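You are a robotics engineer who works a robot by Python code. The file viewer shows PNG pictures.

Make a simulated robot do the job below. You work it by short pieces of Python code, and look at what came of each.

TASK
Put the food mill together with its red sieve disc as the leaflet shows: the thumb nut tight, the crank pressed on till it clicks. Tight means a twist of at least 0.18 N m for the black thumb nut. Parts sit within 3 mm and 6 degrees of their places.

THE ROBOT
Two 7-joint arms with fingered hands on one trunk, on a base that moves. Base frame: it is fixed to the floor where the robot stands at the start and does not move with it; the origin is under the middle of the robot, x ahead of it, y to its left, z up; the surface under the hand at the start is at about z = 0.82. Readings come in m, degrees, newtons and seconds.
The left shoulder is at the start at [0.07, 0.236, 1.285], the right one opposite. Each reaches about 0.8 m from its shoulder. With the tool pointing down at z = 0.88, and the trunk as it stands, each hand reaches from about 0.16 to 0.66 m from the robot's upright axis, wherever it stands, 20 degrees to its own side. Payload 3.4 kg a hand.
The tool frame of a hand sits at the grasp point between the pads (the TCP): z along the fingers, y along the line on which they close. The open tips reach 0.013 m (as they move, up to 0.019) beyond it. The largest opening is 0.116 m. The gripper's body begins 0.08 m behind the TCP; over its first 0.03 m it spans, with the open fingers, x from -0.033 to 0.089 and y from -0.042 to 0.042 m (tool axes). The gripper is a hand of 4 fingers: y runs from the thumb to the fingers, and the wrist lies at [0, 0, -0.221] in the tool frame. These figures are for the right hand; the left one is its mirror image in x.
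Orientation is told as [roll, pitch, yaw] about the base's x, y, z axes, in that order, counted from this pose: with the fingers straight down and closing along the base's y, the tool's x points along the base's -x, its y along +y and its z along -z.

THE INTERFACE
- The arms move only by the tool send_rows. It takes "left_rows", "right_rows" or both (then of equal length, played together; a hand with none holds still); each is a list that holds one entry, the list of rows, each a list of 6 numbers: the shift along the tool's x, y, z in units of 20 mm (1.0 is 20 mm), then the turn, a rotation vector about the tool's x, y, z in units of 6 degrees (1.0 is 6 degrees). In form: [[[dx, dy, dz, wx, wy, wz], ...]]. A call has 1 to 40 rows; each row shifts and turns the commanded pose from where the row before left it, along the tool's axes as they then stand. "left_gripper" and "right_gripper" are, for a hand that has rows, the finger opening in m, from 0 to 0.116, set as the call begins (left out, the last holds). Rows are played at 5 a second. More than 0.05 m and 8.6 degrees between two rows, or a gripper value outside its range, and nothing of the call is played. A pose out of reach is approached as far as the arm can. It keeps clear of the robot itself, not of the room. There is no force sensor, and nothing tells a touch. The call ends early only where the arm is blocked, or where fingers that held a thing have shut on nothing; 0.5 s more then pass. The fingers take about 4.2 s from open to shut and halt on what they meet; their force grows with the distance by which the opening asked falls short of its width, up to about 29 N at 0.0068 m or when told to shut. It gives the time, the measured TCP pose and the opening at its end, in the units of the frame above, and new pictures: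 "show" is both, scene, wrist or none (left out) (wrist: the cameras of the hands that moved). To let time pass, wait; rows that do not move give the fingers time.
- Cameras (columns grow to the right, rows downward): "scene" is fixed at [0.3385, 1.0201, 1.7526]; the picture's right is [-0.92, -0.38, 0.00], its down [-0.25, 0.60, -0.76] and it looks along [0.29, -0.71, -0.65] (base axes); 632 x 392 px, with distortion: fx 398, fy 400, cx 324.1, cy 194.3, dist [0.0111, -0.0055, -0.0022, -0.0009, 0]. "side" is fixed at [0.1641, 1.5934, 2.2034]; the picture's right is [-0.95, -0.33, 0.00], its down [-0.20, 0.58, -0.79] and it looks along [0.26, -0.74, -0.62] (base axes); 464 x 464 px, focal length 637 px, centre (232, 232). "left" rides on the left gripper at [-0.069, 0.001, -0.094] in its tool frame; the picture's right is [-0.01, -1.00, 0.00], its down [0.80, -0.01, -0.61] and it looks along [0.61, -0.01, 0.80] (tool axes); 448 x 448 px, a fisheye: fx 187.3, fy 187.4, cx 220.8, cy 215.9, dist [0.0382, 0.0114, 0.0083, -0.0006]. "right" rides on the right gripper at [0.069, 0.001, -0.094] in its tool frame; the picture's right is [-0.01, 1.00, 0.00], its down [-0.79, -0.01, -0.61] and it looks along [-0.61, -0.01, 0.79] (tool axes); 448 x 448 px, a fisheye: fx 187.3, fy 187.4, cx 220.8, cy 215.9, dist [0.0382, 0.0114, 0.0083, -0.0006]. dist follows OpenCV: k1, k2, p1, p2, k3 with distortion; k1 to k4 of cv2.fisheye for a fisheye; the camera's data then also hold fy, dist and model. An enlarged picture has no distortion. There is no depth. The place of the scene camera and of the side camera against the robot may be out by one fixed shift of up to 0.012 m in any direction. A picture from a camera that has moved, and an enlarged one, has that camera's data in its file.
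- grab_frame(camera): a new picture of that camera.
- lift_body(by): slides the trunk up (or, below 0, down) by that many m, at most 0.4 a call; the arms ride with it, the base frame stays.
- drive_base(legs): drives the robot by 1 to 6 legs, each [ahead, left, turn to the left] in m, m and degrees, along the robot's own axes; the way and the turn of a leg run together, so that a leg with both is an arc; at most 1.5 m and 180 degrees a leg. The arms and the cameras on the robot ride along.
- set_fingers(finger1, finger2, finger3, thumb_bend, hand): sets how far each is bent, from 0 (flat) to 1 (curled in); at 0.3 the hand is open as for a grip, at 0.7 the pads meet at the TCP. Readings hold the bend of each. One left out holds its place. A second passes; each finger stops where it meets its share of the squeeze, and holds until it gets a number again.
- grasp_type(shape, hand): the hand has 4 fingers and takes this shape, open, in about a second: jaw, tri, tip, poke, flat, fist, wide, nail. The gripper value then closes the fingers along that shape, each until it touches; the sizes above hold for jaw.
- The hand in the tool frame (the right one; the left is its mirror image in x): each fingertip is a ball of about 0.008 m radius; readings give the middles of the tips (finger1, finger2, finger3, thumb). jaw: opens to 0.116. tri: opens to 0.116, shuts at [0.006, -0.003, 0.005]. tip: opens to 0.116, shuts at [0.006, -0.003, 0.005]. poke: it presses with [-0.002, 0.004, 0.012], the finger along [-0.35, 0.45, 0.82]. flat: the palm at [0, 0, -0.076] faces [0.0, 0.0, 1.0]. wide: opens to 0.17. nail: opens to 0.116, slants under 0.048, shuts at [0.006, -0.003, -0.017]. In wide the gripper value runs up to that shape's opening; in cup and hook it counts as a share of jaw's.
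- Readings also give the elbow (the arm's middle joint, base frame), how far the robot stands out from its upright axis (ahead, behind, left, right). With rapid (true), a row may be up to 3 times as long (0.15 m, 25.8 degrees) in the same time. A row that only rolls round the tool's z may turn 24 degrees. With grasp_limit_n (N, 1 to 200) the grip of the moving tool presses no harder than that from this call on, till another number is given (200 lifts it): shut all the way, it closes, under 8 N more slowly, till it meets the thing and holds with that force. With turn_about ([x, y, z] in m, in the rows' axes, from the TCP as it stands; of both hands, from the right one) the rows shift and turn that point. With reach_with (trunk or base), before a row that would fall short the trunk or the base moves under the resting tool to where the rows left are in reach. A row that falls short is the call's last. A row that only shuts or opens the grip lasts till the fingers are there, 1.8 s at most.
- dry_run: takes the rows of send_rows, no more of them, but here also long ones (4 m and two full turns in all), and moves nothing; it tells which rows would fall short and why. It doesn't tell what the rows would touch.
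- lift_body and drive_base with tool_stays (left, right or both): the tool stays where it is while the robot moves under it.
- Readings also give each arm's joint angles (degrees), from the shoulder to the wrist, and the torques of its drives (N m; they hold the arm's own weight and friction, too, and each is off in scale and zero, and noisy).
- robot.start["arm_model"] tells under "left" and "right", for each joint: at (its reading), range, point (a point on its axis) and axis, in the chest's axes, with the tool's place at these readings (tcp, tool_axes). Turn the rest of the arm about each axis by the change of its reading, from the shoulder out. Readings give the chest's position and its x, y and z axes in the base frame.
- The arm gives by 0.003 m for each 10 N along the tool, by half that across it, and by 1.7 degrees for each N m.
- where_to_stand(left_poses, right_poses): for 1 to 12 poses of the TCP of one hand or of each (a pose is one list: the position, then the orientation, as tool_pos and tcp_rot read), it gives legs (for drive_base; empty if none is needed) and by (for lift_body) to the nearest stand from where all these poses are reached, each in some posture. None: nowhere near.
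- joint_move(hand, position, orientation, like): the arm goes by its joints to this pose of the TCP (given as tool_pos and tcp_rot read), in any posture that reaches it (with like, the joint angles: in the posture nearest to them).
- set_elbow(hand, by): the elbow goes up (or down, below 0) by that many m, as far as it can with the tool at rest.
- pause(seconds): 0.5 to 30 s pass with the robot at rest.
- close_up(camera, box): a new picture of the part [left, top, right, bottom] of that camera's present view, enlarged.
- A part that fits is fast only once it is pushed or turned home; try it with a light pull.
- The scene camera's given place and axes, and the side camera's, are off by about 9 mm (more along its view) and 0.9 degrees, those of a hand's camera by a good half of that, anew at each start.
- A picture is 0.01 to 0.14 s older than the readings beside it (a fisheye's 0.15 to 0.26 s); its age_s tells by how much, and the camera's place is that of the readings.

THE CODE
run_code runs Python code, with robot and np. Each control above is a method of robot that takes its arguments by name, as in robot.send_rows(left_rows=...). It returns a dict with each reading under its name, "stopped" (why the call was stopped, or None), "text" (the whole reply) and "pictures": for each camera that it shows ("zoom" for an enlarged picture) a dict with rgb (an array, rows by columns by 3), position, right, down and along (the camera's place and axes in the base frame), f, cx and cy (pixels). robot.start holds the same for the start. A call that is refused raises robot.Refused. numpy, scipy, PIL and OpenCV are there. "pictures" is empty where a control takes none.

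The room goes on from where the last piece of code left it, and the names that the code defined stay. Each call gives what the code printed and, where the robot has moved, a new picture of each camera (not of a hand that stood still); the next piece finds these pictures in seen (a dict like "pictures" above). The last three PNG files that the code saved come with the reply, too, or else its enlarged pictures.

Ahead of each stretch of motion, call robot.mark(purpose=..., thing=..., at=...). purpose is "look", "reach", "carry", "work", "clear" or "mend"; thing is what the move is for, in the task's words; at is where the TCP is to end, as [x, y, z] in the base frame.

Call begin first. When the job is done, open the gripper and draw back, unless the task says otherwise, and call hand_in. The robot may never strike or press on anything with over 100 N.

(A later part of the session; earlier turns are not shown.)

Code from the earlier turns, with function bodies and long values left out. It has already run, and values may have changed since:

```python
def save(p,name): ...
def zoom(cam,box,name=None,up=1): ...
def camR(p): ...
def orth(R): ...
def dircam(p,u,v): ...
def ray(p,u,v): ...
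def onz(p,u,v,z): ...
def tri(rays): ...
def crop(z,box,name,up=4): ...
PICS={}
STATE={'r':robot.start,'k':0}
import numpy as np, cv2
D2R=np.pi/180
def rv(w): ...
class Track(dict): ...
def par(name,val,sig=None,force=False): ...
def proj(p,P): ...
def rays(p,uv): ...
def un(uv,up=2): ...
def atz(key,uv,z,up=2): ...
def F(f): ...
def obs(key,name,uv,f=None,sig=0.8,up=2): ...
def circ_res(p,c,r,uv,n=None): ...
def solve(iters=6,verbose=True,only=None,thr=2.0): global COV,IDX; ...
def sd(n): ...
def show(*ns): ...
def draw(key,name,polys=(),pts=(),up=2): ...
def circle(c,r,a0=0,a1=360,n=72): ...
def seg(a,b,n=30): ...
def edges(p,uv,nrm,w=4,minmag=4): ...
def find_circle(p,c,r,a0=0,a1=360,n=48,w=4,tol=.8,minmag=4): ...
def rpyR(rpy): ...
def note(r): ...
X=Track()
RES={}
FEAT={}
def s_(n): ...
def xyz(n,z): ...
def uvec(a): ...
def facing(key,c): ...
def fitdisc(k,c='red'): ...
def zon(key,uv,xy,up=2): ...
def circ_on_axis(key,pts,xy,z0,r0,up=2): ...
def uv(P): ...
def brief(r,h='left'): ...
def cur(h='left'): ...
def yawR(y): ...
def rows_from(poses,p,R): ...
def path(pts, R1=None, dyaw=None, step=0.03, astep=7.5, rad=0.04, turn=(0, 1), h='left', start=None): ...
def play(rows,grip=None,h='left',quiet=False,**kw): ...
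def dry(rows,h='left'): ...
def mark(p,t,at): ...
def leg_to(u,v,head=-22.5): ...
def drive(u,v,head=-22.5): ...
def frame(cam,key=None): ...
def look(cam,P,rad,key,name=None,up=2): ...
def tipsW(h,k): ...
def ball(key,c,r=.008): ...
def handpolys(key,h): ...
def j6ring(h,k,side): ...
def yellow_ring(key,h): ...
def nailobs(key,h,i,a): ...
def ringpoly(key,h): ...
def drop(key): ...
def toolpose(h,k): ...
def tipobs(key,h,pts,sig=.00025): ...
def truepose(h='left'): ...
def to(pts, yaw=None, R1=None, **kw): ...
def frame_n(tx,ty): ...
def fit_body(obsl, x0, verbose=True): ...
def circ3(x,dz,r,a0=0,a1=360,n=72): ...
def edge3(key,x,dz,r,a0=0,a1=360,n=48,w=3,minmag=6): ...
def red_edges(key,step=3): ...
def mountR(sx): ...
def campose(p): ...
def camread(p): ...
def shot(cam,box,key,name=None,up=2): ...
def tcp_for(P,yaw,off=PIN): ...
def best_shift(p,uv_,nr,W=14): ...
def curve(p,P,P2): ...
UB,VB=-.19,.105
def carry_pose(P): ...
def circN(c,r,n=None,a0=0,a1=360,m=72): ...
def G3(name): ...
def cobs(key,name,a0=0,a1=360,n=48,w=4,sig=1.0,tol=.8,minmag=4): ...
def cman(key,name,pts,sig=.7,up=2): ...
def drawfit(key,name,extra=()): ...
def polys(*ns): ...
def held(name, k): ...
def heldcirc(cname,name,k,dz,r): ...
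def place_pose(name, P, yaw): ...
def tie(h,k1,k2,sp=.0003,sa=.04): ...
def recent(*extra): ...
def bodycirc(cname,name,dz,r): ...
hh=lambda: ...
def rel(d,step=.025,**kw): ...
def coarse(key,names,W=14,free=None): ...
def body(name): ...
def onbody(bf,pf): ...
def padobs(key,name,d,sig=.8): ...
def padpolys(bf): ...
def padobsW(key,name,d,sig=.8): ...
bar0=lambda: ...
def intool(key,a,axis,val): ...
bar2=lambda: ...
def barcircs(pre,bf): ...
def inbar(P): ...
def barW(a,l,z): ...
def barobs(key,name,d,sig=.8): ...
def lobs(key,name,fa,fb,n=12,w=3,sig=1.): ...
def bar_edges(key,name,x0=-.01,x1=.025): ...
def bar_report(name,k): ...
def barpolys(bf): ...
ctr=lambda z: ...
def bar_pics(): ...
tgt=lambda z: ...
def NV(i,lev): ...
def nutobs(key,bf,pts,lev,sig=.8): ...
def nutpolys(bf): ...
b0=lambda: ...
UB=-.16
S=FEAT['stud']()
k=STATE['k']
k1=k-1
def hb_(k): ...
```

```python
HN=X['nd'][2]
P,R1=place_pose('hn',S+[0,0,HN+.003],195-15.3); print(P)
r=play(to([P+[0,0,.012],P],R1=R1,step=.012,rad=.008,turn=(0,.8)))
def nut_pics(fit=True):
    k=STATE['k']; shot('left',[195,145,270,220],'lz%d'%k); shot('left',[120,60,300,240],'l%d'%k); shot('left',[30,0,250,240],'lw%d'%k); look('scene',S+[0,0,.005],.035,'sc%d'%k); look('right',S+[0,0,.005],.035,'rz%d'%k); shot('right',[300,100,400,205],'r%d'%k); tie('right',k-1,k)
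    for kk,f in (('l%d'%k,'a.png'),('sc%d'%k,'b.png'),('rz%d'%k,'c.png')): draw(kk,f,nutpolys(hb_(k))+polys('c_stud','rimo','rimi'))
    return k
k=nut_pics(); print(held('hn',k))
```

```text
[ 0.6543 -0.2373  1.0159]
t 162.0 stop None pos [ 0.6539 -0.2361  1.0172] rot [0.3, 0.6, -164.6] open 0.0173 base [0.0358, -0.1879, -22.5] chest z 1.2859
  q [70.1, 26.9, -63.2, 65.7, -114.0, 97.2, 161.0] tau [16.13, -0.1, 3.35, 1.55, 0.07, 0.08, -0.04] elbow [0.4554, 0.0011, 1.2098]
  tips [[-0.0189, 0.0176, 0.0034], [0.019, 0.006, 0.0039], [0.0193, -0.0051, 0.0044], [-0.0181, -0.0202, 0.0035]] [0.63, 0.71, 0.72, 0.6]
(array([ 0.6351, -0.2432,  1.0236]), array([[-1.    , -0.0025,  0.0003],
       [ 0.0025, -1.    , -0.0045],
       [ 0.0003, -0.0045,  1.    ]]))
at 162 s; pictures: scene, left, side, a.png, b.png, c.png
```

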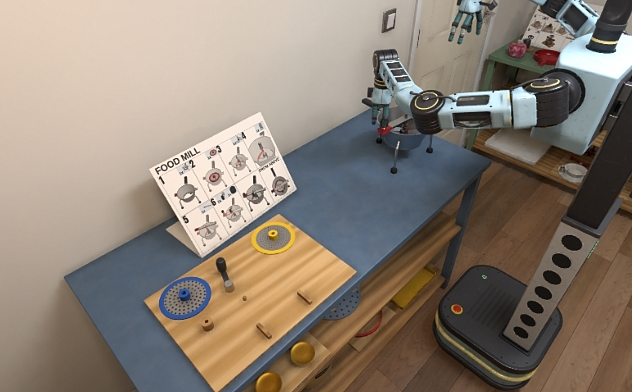

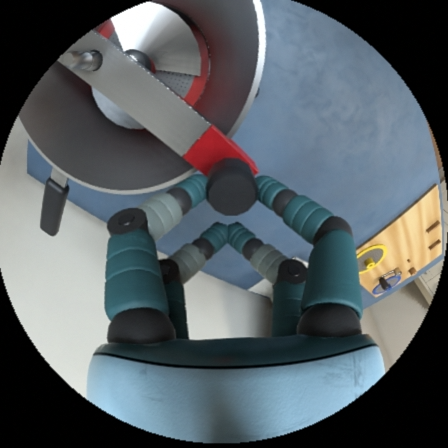

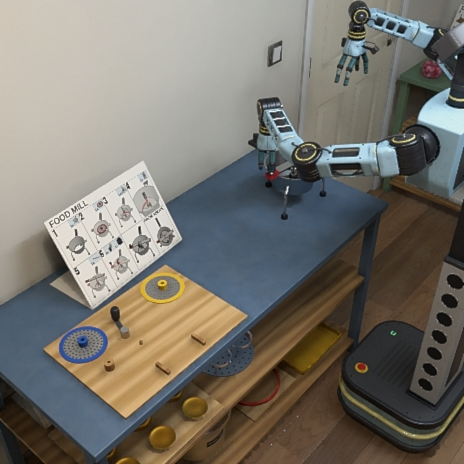

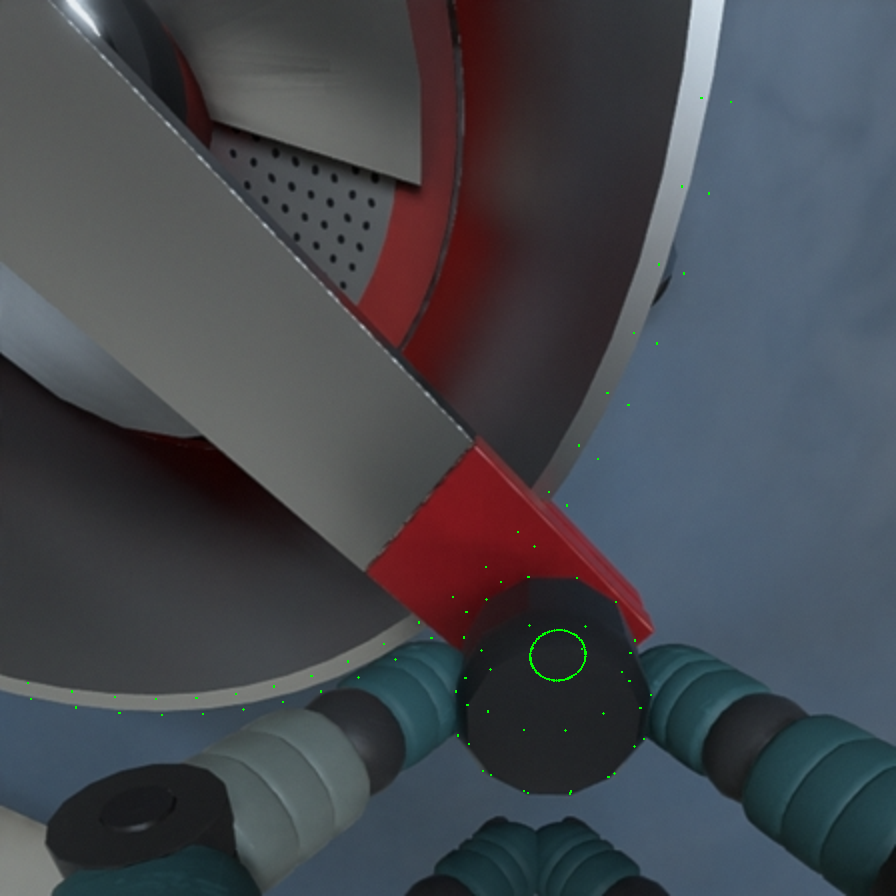

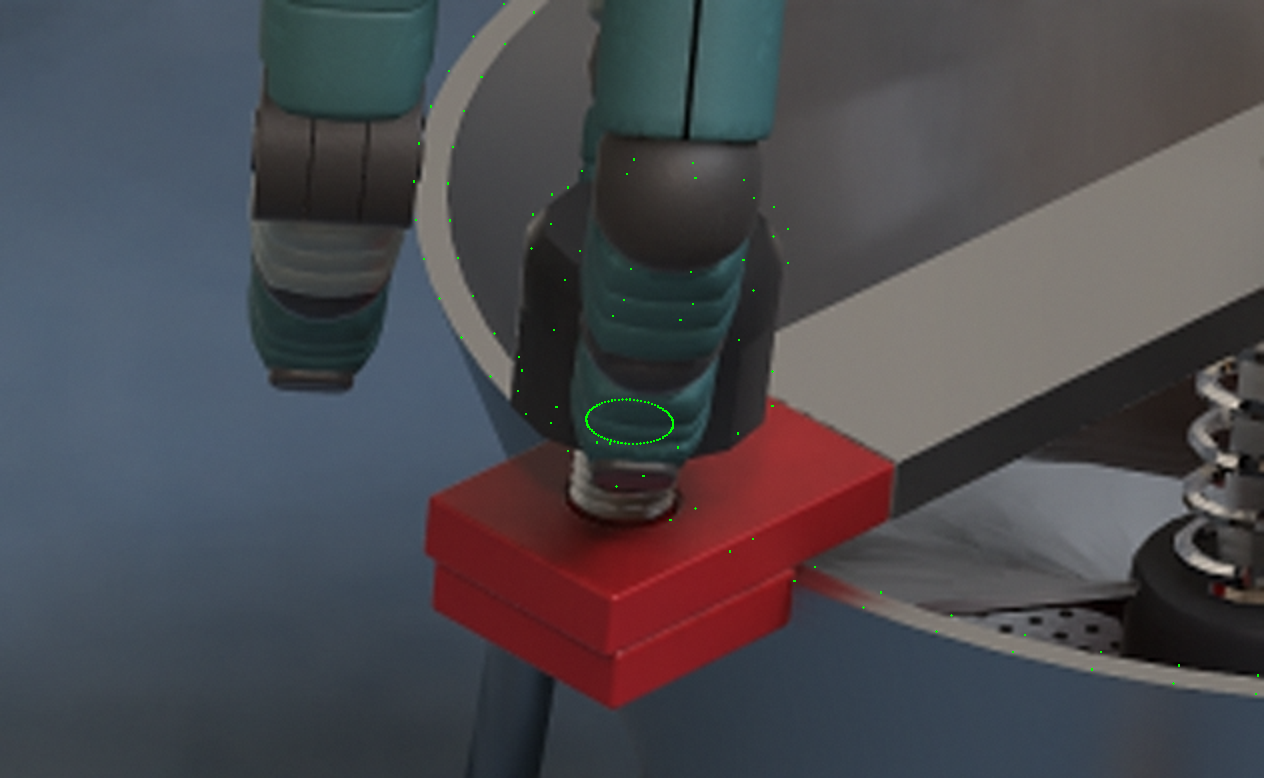

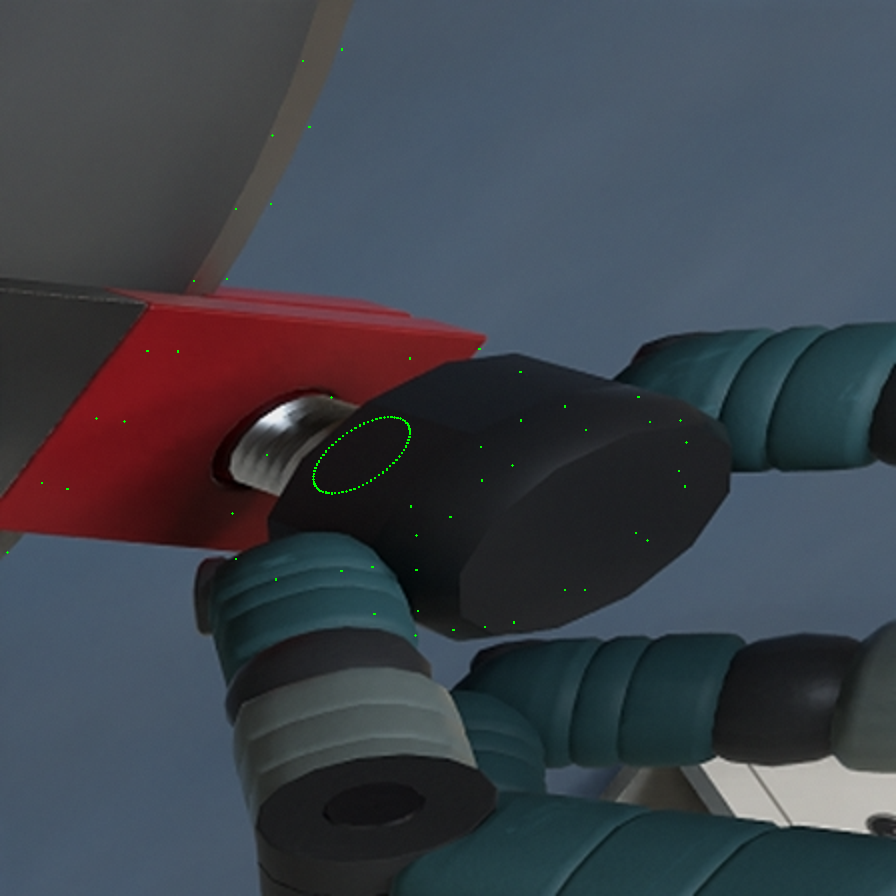

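```python
ko=k-1
LM={'A':{'l%d'%ko:(424,438),'l%d'%k:(476,443),'sc%d'%ko:(833,609),'sc%d'%k:(895,463),'rz%d'%ko:(159,364),'rz%d'%k:(149,305)},
    'B':{'l%d'%ko:(385,563),'l%d'%k:(366,571),'sc%d'%ko:(682,528),'sc%d'%k:(771,398),'rz%d'%ko:(76,479)},
    'C':{'l%d'%ko:(610,522),'l%d'%k:(652,631),'sc%d'%ko:(603,720),'sc%d'%k:(612,598),'rz%d'%ko:(329,380),'rz%d'%k:(487,339)},
    'D':{'sc%d'%ko:(449,638),'sc%d'%k:(430,499),'rz%d'%ko:(235,493)}}
def lm(n): return lambda: X['rc'+n]
for n,d in LM.items():
    par('rc'+n,np.ravel(atz('sc%d'%k,d['sc%d'%k],.987)),[.005,.005,.001])
    for kk,p in d.items(): obs(kk,'rc'+n,p,lm(n),.8)
for i,p in ((0,(515,353)),(1,(463,359)),(2,(372,401)),(3,(298,464))): obs('rz%d'%k,'nv1_%d'%i,p,onbody(hb_(k),NV(i,1)),1.2)
RC=['rc'+n for n in LM]
solve(4,True,only=recent(*RC))
print([cobs('r%d'%k,n,w=2) for n in('rimo','rimi')],[cobs('lw%d'%k,n,w=2) for n in('rimo','rimi')],[cobs('l%d'%k,n,w=2,n=96) for n in('rimo','rimi')])
print(nutobs('sc%d'%k,hb_(k),[(511,402),(549,440),(766,421),(732,448)],1,1.))
solve(4,True,only=recent('hn','n_left_%d'%ko,'n_right_%d'%ko,*RC)); print(X['hn'],[X[n] for n in RC])
for kk,f in (('l%d'%k,'a.png'),('sc%d'%k,'b.png'),('rz%d'%k,'c.png')): draw(kk,f,nutpolys(hb_(k))+polys('c_stud','rimo','rimi'))
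cn,Rn=held('hn',k); print(cn-Rn[:,2]*HN-S,Rn[:,2])
```

```text
chi2 3359.8 n 5386 big: [(('camread', 'left69'), 3.0), (('l69', 'rcA'), 9.4), (('rz69', 'rcA'), 2.4), (('l68', 'rcB'), 3.9), (('sc68', 'rcB'), 4.3), (('sc69', 'rcB'), 24.9), (('rz68', 'rcB'), 4.9), (('l69', 'rcC'), 8.7), (('rz69', 'rcC'), 2.9), (('rz69', 'nv1_0'), 6.1), (('rz69', 'nv1_1'), 9.9), (('rz69', 'nv1_2'), 9.2), (('rz69', 'nv1_3'), 11.9)]
[34, 38] [11, 14] [15, 14]
[(7, np.float64(4.8)), (8, np.float64(4.9)), (11, np.float64(1.0)), (10, np.float64(4.2))]
chi2 4201.8 n 5520 big: [(('rz68', 'c_stud'), 2.1), (('camread', 'left69'), 3.1), (('l69', 'rcA'), 10.3), (('l68', 'rcB'), 4.3), (('sc68', 'rcB'), 5.1), (('sc69', 'rcB'), 24.1), (('rz68', 'rcB'), 4.9), (('l69', 'rcC'), 9.3), (('rz69', 'rcC'), 2.6), (('rz69', 'nv1_0'), 7.9), (('rz69', 'nv1_1'), 11.8), (('rz69', 'nv1_2'), 9.0), (('rz69', 'nv1_3'), 9.4), (('sc69', 'nv1_7'), 10.6), (('sc69', 'nv1_8'), 10.7), (('sc69', 'nv1_11'), 3.7), (('sc69', 'nv1_10'), 11.9)]
[-0.0184 -0.0012 -0.0064  0.0101 -0.0171  0.2654] [array([ 0.6088, -0.2605,  0.9872]), array([ 0.6329, -0.2735,  0.9869]), array([ 0.6311, -0.2198,  0.9873]), array([ 0.657 , -0.2336,  0.9871])]
[-0.0044  0.0033  0.0087] [ 0.0075 -0.0002  1.    ]
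at 162 s; pictures: a.png, b.png, c.png
```

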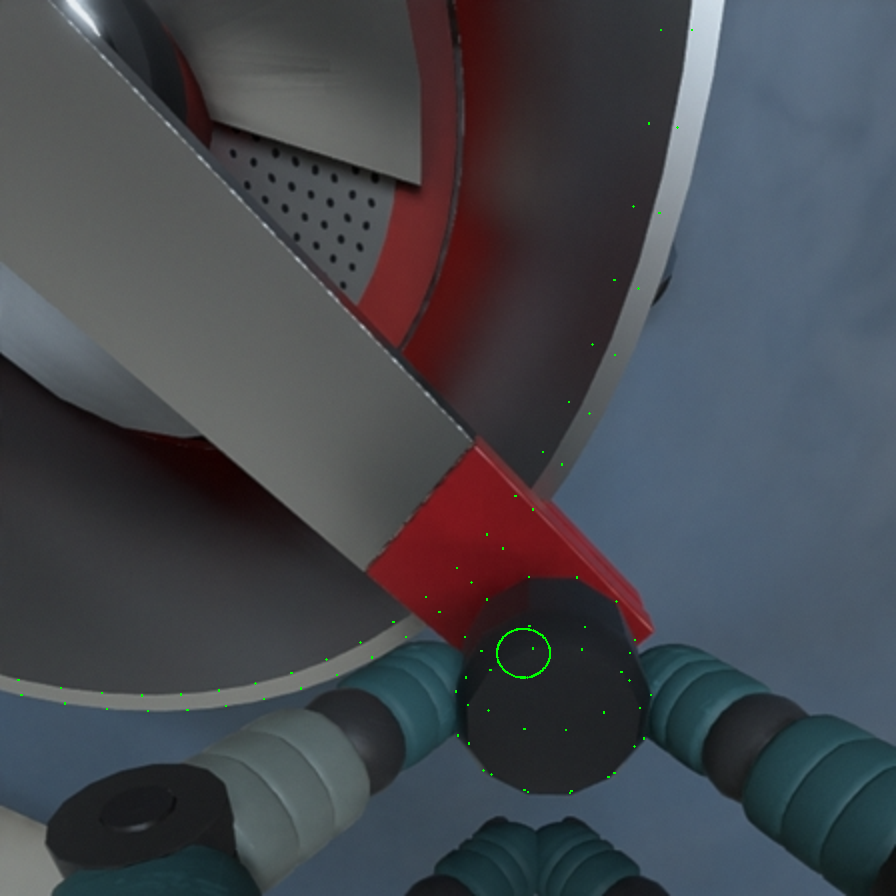

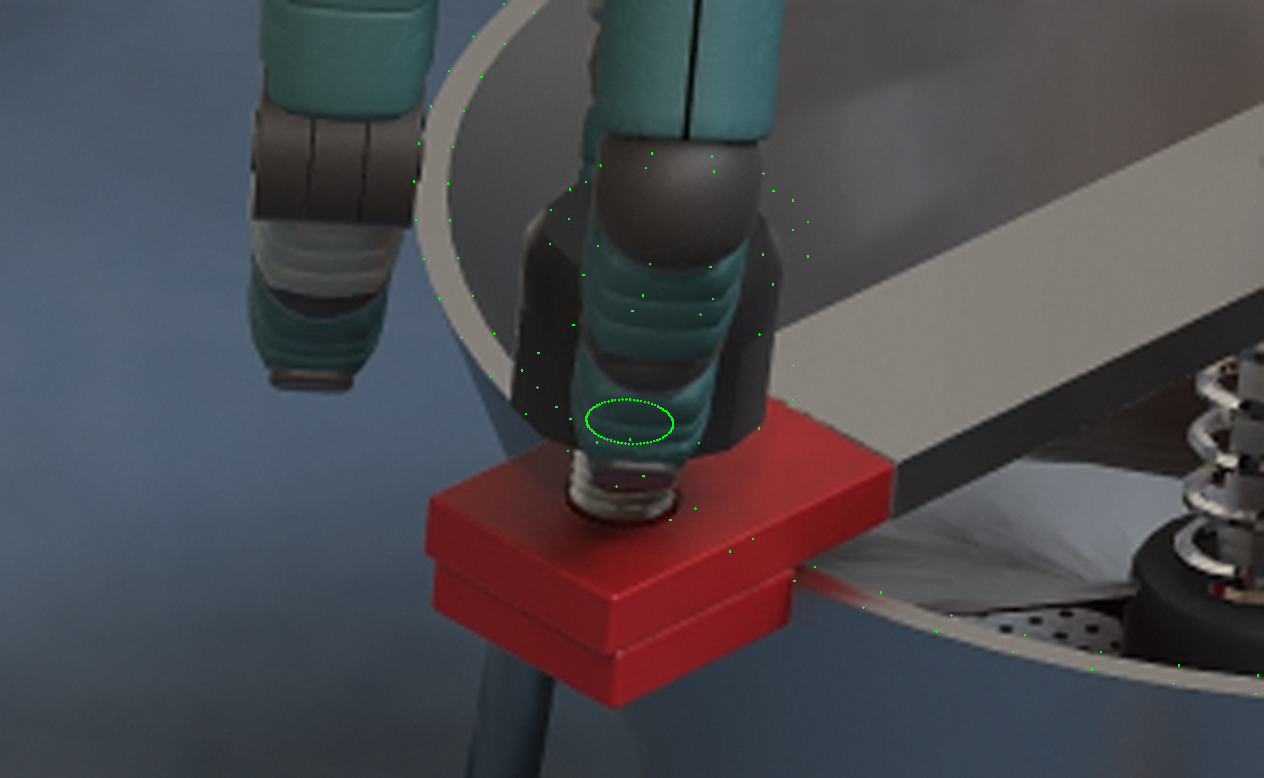

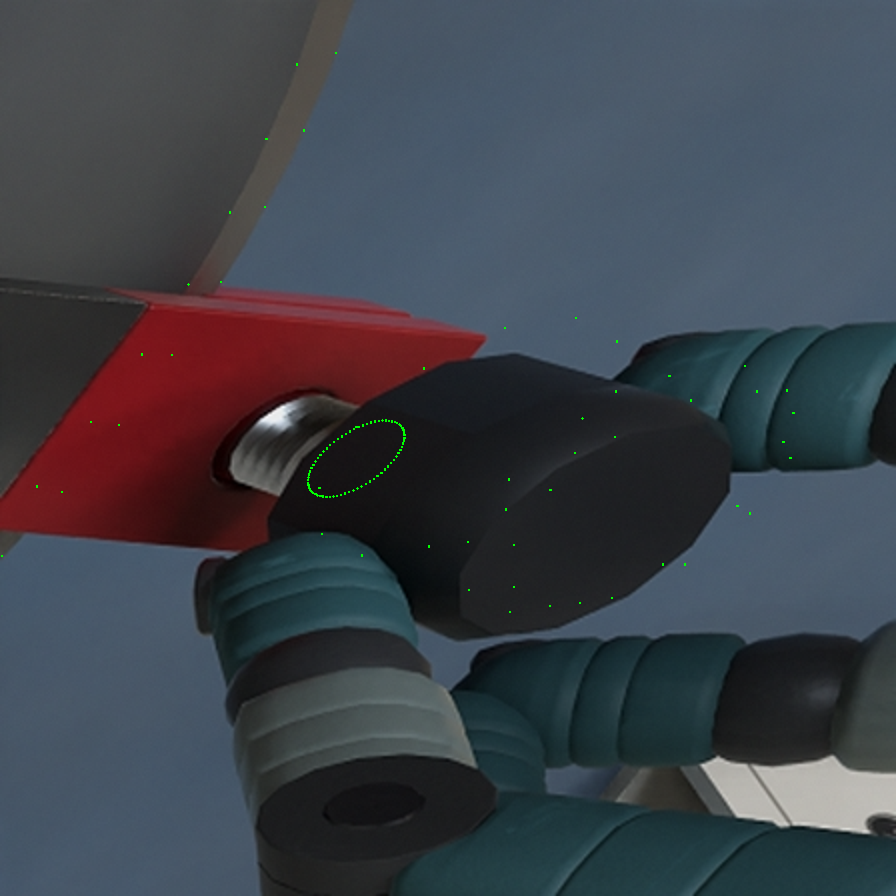

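```python
for p in ('l','lw','r','rz','sc'): drop(p+str(k))
LM['B'].pop('sc%d'%k)
for n,d in LM.items():
    for kk,p in d.items(): obs(kk,'rc'+n,p,lm(n),.8)
solve(6,True,only=recent('hn','n_left_%d'%ko,'n_right_%d'%ko,*RC))
print([cobs('r%d'%k,n,w=2) for n in('rimo','rimi')],[cobs('lw%d'%k,n,w=2) for n in('rimo','rimi')],[cobs('l%d'%k,n,w=2,n=96) for n in('rimo','rimi')])
solve(4,True,only=recent('hn','n_left_%d'%ko,'n_right_%d'%ko,*RC)); print(X['hn'],[X[n] for n in RC])
for kk,f in (('l%d'%k,'a.png'),('sc%d'%k,'b.png'),('rz%d'%k,'c.png')): draw(kk,f,nutpolys(hb_(k))+polys('c_stud','rimo','rimi'))
cn,Rn=held('hn',k); print(cn-Rn[:,2]*HN-S,Rn[:,2])
```

```text
chi2 886.9 n 5376 big: [(('rz68', 'c_stud'), 2.1)]
[37, 37] [16, 18] [22, 23]
chi2 904.5 n 5529 big: [(('rz68', 'c_stud'), 2.1)]
[-0.0185 -0.0012 -0.0066  0.0083 -0.0108  0.2673] [array([ 0.6088, -0.2604,  0.9873]), array([ 0.6346, -0.2743,  0.9877]), array([ 0.6312, -0.2197,  0.9874]), array([ 0.657 , -0.2336,  0.9871])]
[-0.0007  0.0008  0.005 ] [ 0.0008 -0.0031  1.    ]
at 162 s; pictures: a.png, b.png, c.png
```

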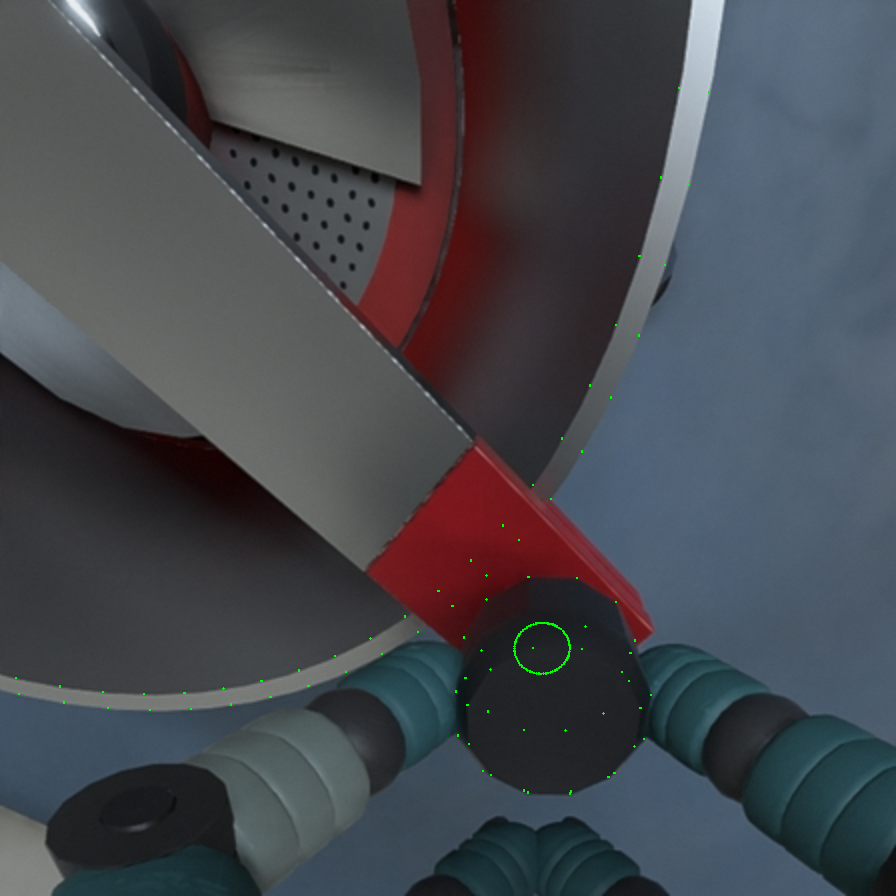

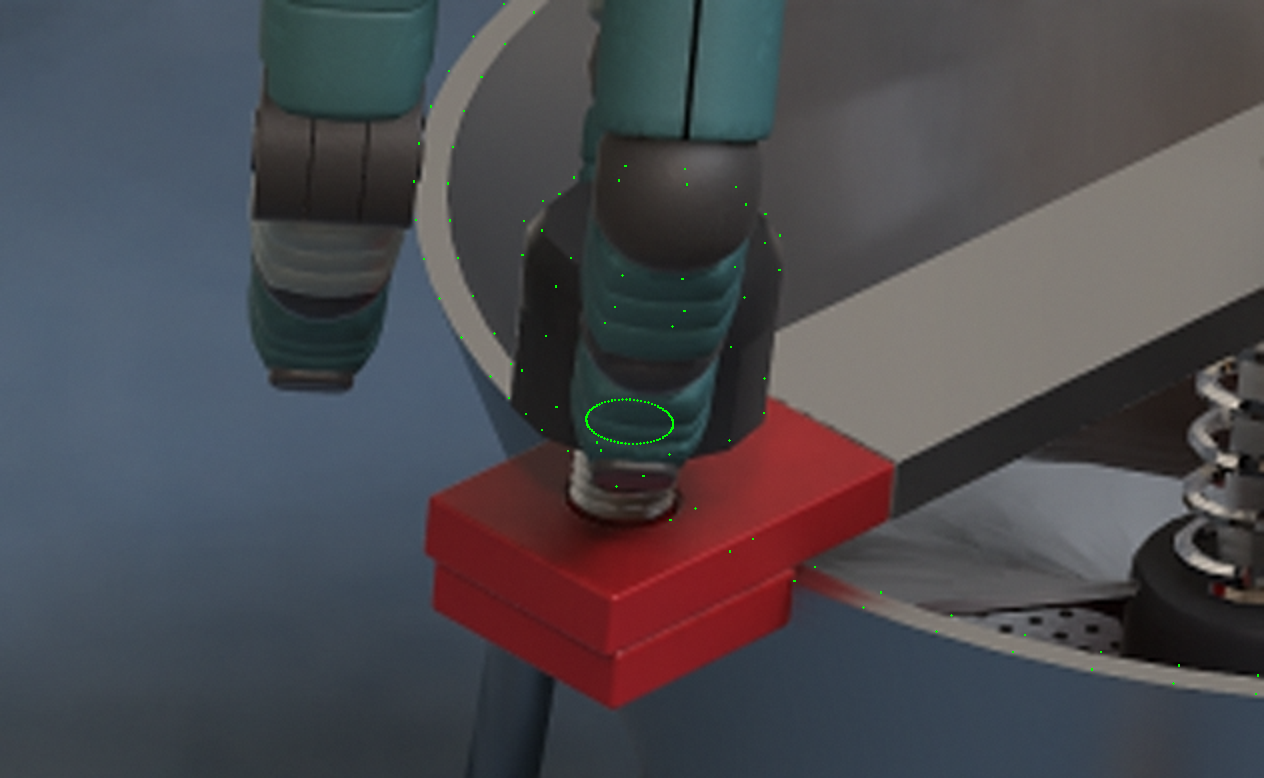

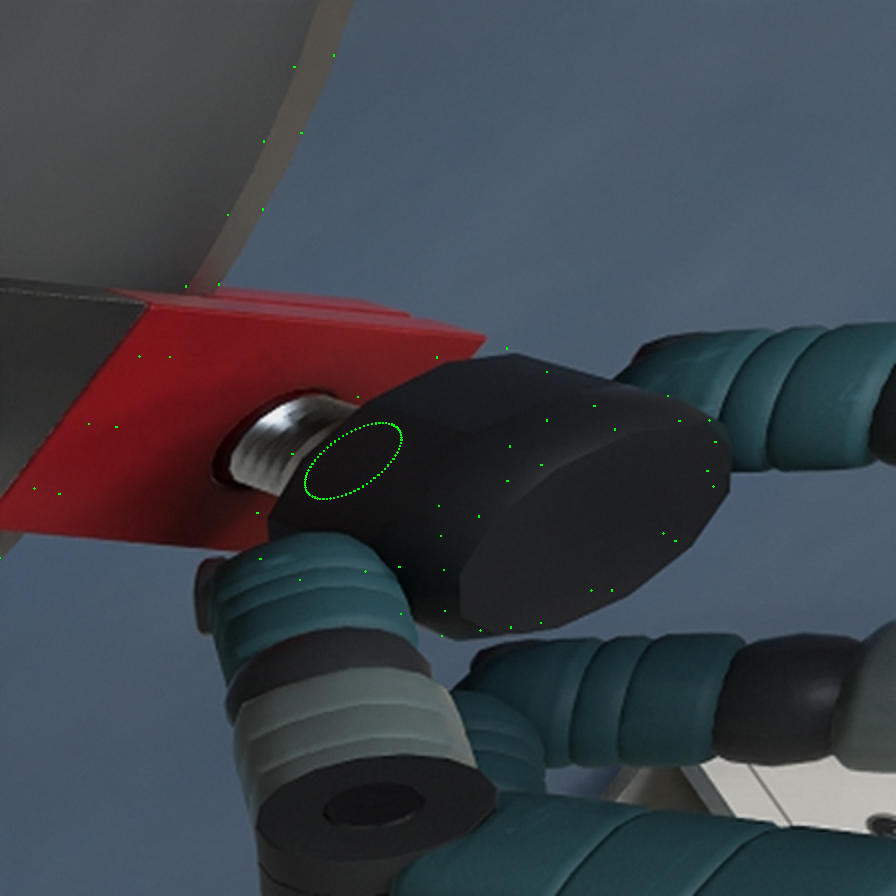

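```python
print(nutobs('sc%d'%k,hb_(k),[(511,402),(545,438),(766,421),(732,448)],1,1.),nutobs('rz%d'%k,hb_(k),[(515,353),(448,364),(300,462),(268,521)],1,1.))
solve(4,True,only=recent('hn','n_left_%d'%ko,'n_right_%d'%ko,*RC)); print(X['hn'],[X[n] for n in RC])
cn,Rn=held('hn',k); print(cn-Rn[:,2]*HN-S,Rn[:,2])
# local: let the stud and the cameras' mounts adapt too
print(cobs('sc%d'%ko,'c_stud',w=1.5))
solve(4,True,only=recent('hn','n_left_%d'%ko,'n_right_%d'%ko,'cam_left','cam_right','bowl','L','z_stud',*RC)); print(X['hn'],FEAT['stud']())
cn,Rn=held('hn',k); print(cn-Rn[:,2]*HN-FEAT['stud'](),Rn[:,2])
for kk in RES:
    if kk[0] in ('rz69','sc69','rz68','sc68','l69','l68') and not kk[1].startswith(('rim','c_')): print(kk,np.round(RES[kk](),1))
for kk,f in (('lz%d'%k,'a.png'),('sc%d'%k,'b.png'),('rz%d'%k,'c.png')): draw(kk,f,nutpolys(hb_(k))+polys('c_stud','rimo','rimi'))
```

```text
[(7, np.float64(0.5)), (8, np.float64(1.0)), (0, np.float64(1.0)), (11, np.float64(0.9))] [(11, np.float64(1.0)), (0, np.float64(1.3)), (2, np.float64(1.3)), (3, np.float64(1.5))]
chi2 1015.5 n 5545 big: [(('rz68', 'c_stud'), 2.1), (('sc69', 'nv1_8'), 2.3), (('sc69', 'nv1_0'), 2.4), (('sc69', 'nv1_11'), 2.1), (('rz69', 'nv1_0'), 2.6), (('rz69', 'nv1_2'), 2.4), (('rz69', 'nv1_3'), 2.9)]
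[-0.0185 -0.0012 -0.0065  0.0092 -0.0114  0.2656] [array([ 0.6087, -0.2605,  0.9872]), array([ 0.6345, -0.2743,  0.9877]), array([ 0.6311, -0.2198,  0.9873]), array([ 0.657 , -0.2336,  0.9871])]
[-0.0008  0.0011  0.0049] [ 0.0021 -0.0027  1.    ]
40
chi2 1010.8 n 5585 big: [(('rz68', 'c_stud'), 2.0), (('sc69', 'nv1_8'), 2.2), (('sc69', 'nv1_0'), 2.4), (('sc69', 'nv1_11'), 2.1), (('rz69', 'nv1_0'), 2.6), (('rz69', 'nv1_2'), 2.4), (('rz69', 'nv1_3'), 2.9)]
[-0.0185 -0.0012 -0.0065  0.0092 -0.0113  0.2655] [ 0.636  -0.2408  0.9976]
[-0.0008  0.0011  0.0051] [ 0.002  -0.0027  1.    ]
('l68', 'stud') [0.  1.4]
('sc68', 'nv1_1') [ 0.4 -1. ]
('sc68', 'nv1_0') [ 0.1 -1.3]
('sc68', 'nv1_11') [ 0.2 -0.8]
('sc68', 'nv1_10') [-0.1 -0.7]
('rz68', 'nv1_0') [-0.6 -1. ]
('rz68', 'nv1_1') [-0.9 -1.4]
('rz68', 'nv1_2') [ 0.7 -1.7]
('l68', 'rcA') [-1.4 -1. ]
('sc68', 'rcA') [0.1 0.5]
('rz68', 'rcA') [-1.  -1.3]
('l68', 'rcB') [ 0.3 -0.7]
('sc68', 'rcB') [-0.4 -1.2]
('rz68', 'rcB') [-1.6 -2. ]
('l68', 'rcC') [ 0.5 -0.4]
('sc68', 'rcC') [-1.6  0.2]
('rz68', 'rcC') [ 0.2 -0.8]
('sc68', 'rcD') [-0.4  0.2]
('rz68', 'rcD') [-0.4 -1.7]
('l69', 'rcA') [-1.3  0.6]
('sc69', 'rcA') [-0.7  0.4]
('rz69', 'rcA') [1.3 0.4]
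('l69', 'rcB') [0.9 0.7]
('l69', 'rcC') [-0.6 -0.4]
('sc69', 'rcC') [ 0.7 -0.6]
('rz69', 'rcC') [-0.2 -0.1]
('sc69', 'rcD') [-0.2 -0.7]
('sc69', 'nv1_7') [-0.5 -0.9]
('sc69', 'nv1_8') [-1. -3.]
('sc69', 'nv1_0') [-0.6 -3.3]
('sc69', 'nv1_11') [-0.9 -2.8]
('rz69', 'nv1_11') [-1.2 -1.8]
('rz69', 'nv1_0') [-2.7 -2.5]
('rz69', 'nv1_2') [-1.1 -3.2]
('rz69', 'nv1_3') [-2.6 -3.1]
at 162 s; pictures: a.png, b.png, c.png
```

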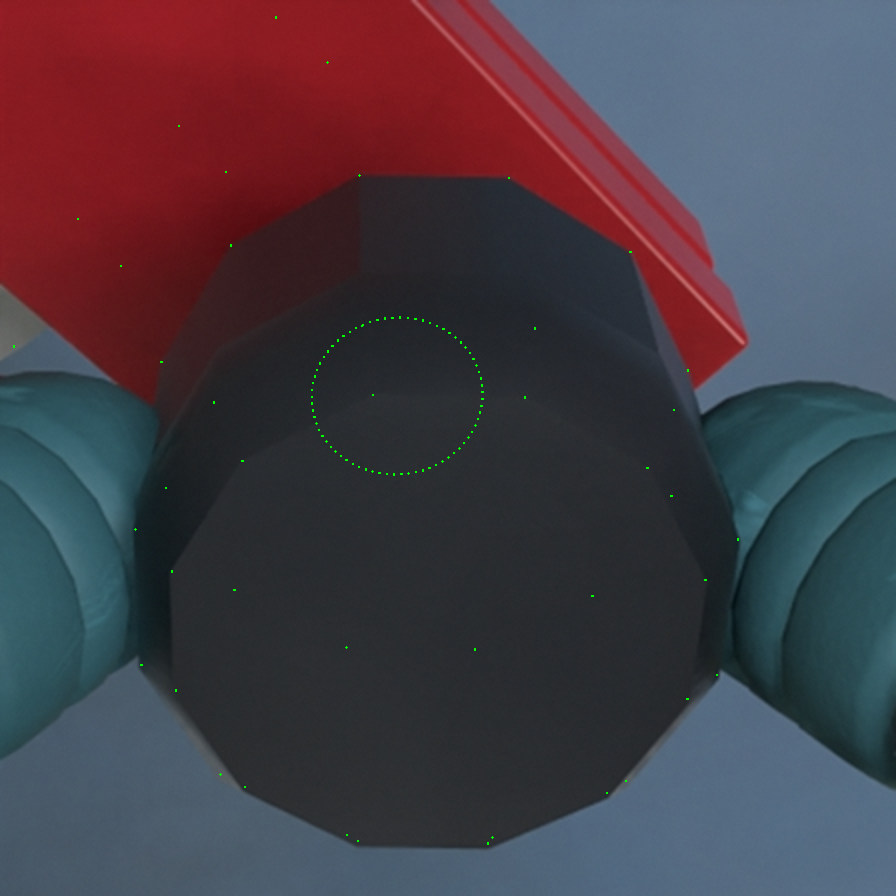

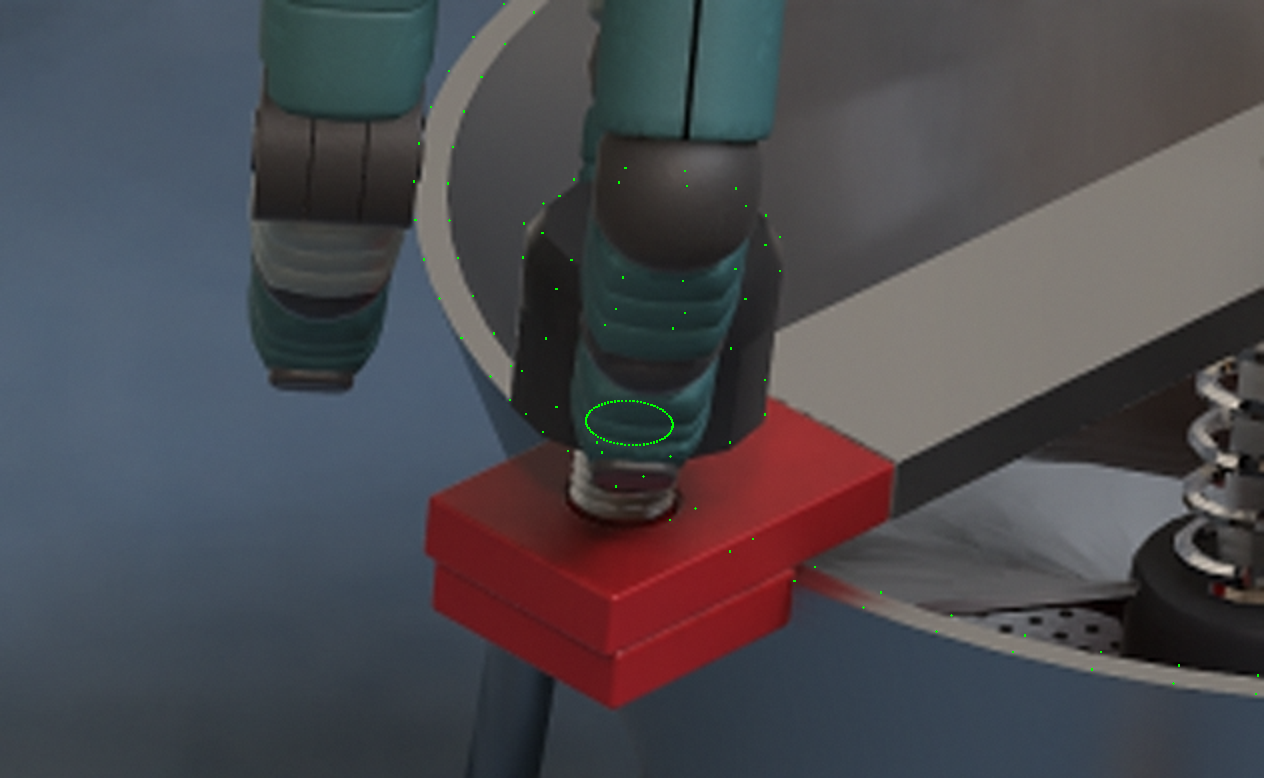

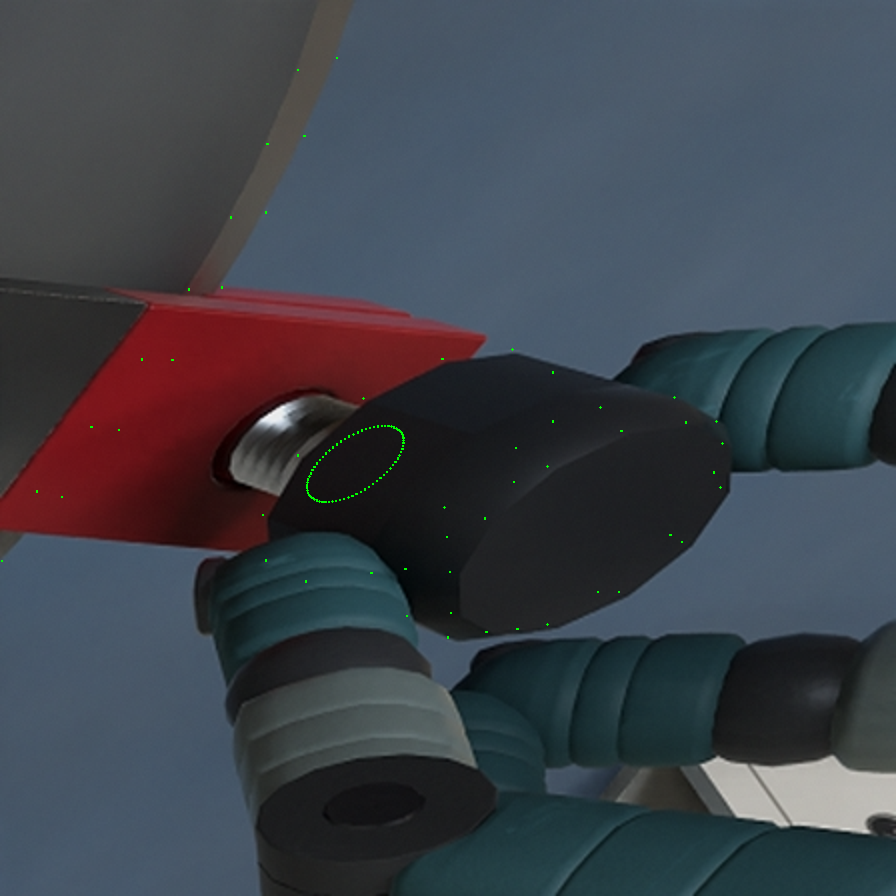

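```python
shot('left',[120,60,300,240],'l69b','a.png'); look('scene',S+[0,0,.005],.035,'sc69b'); look('side',S+[0,0,.005],.035,'sd69')
def shift(a,b,box):
    A=cv2.cvtColor(PICS[a]['rgb'],cv2.COLOR_RGB2GRAY).astype(np.float32); Bm=cv2.cvtColor(PICS[b]['rgb'],cv2.COLOR_RGB2GRAY).astype(np.float32)
    x0,y0,x1,y1=[v//2 for v in box]; W=np.eye(2,3,dtype=np.float32)
    cc,W=cv2.findTransformECC(A[y0:y1,x0:x1],Bm[y0:y1,x0:x1],W,cv2.MOTION_TRANSLATION); return round(cc,3),2*W[:,2]
print(shift('l69','l69b',[340,400,560,580]),shift('sc69','sc69b',[230,0,420,400]))
draw('sd69','b.png',nutpolys(hb_(k))+polys('c_stud','rimo','rimi')+[X[n][None] for n in RC])
```

```text
(1.0, array([-0.0243,  0.0142], dtype=float32)) (1.0, array([0.0219, 0.0068], dtype=float32))
at 162 s; pictures: a.png, b.png
```

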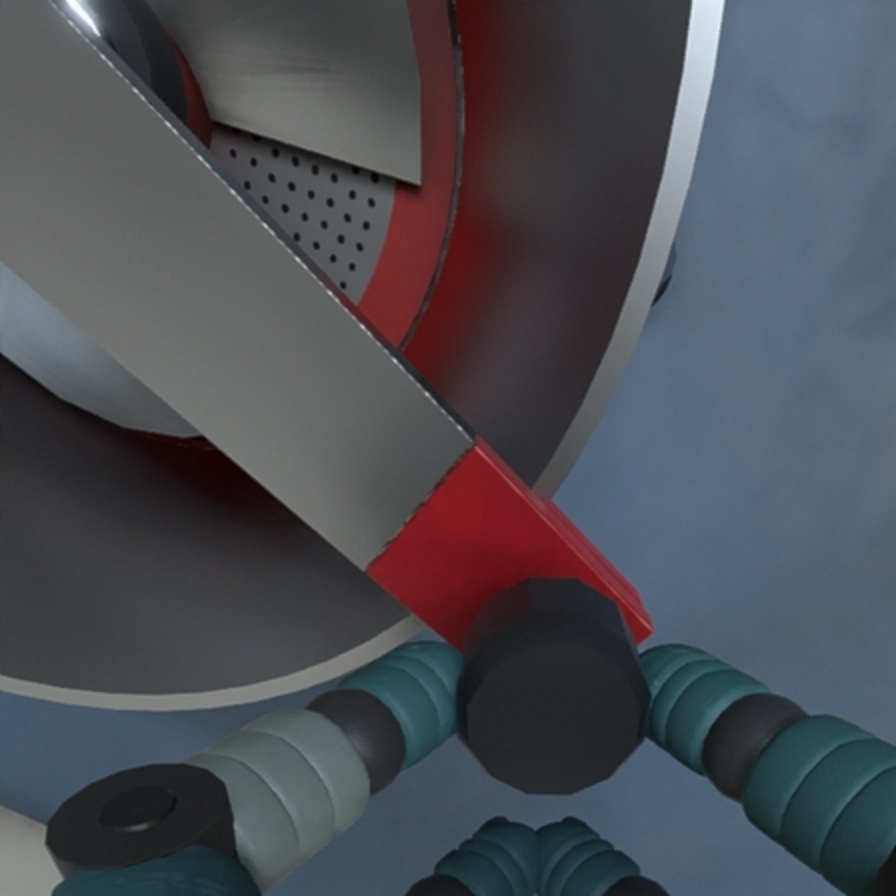

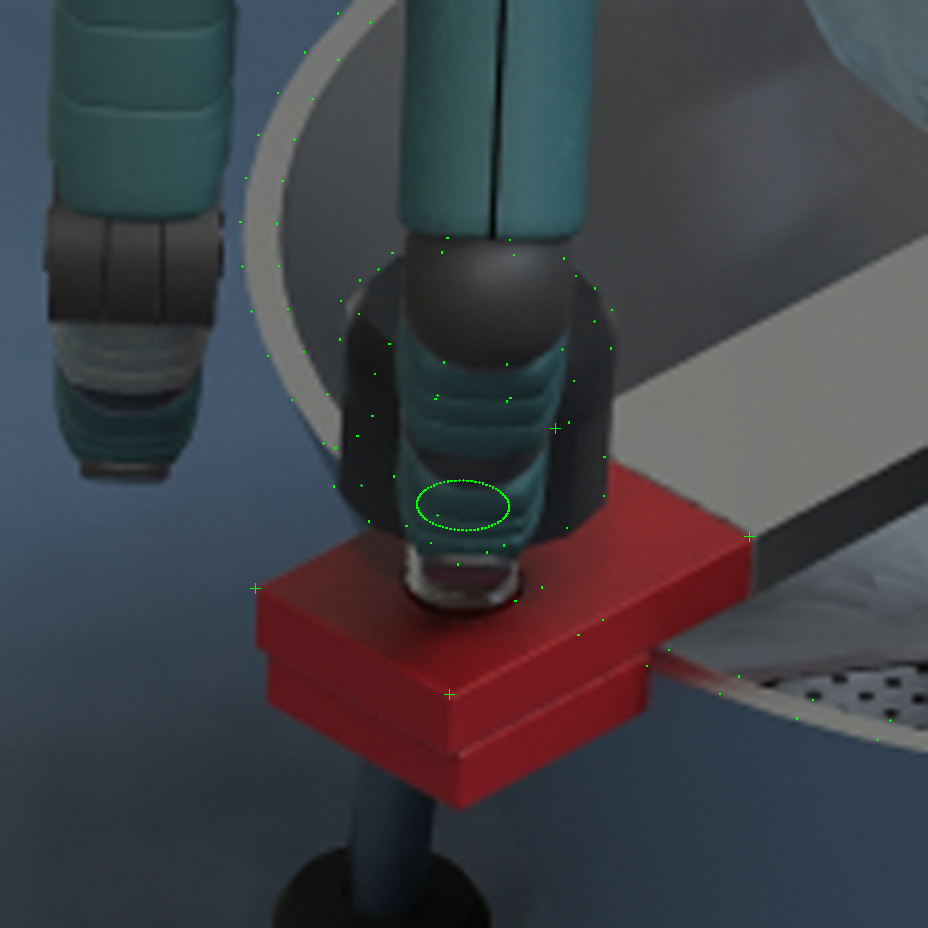

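```python
t,R=cur()
def wrows(ds):
    R=cur()[1]; return [list(R.T@np.array(d)/.02)+[0,0,0] for d in ds]
r=play(wrows([[.0008,-.0014,-.0015],[0,0,-.0015],[0,0,-.0015],[0,0,-.0013],[0,0,-.001]]))
k=nut_pics(); print(held('hn',k)[0]-S-[0,0,HN]); print(shift('lz69','lz%d'%k,[130,450,760,880]),shift('sc69','sc%d'%k,[420,560,700,740]))
```

```text
t 163.2 stop None pos [ 0.6538 -0.2376  1.0109] rot [0.3, 0.4, -164.8] open 0.0173 base [0.0357, -0.1879, -22.5] chest z 1.2859
  q [69.7, 26.4, -63.5, 65.0, -114.3, 96.4, 160.8] tau [15.16, 0.67, 3.41, 2.05, 0.06, -0.05, 0.02] elbow [0.4556, -0.0006, 1.2069]
  tips [[-0.0189, 0.0176, 0.0034], [0.019, 0.006, 0.0039], [0.0193, -0.0051, 0.0044], [-0.0181, -0.0202, 0.0035]] [0.63, 0.71, 0.72, 0.6]
[-0.0009 -0.0037 -0.002 ]
(1.0, array([0.0259, 0.0203], dtype=float32)) (0.966, array([0.0321, 1.1164], dtype=float32))
at 163 s; pictures: scene, left, side, a.png, b.png, c.png
```

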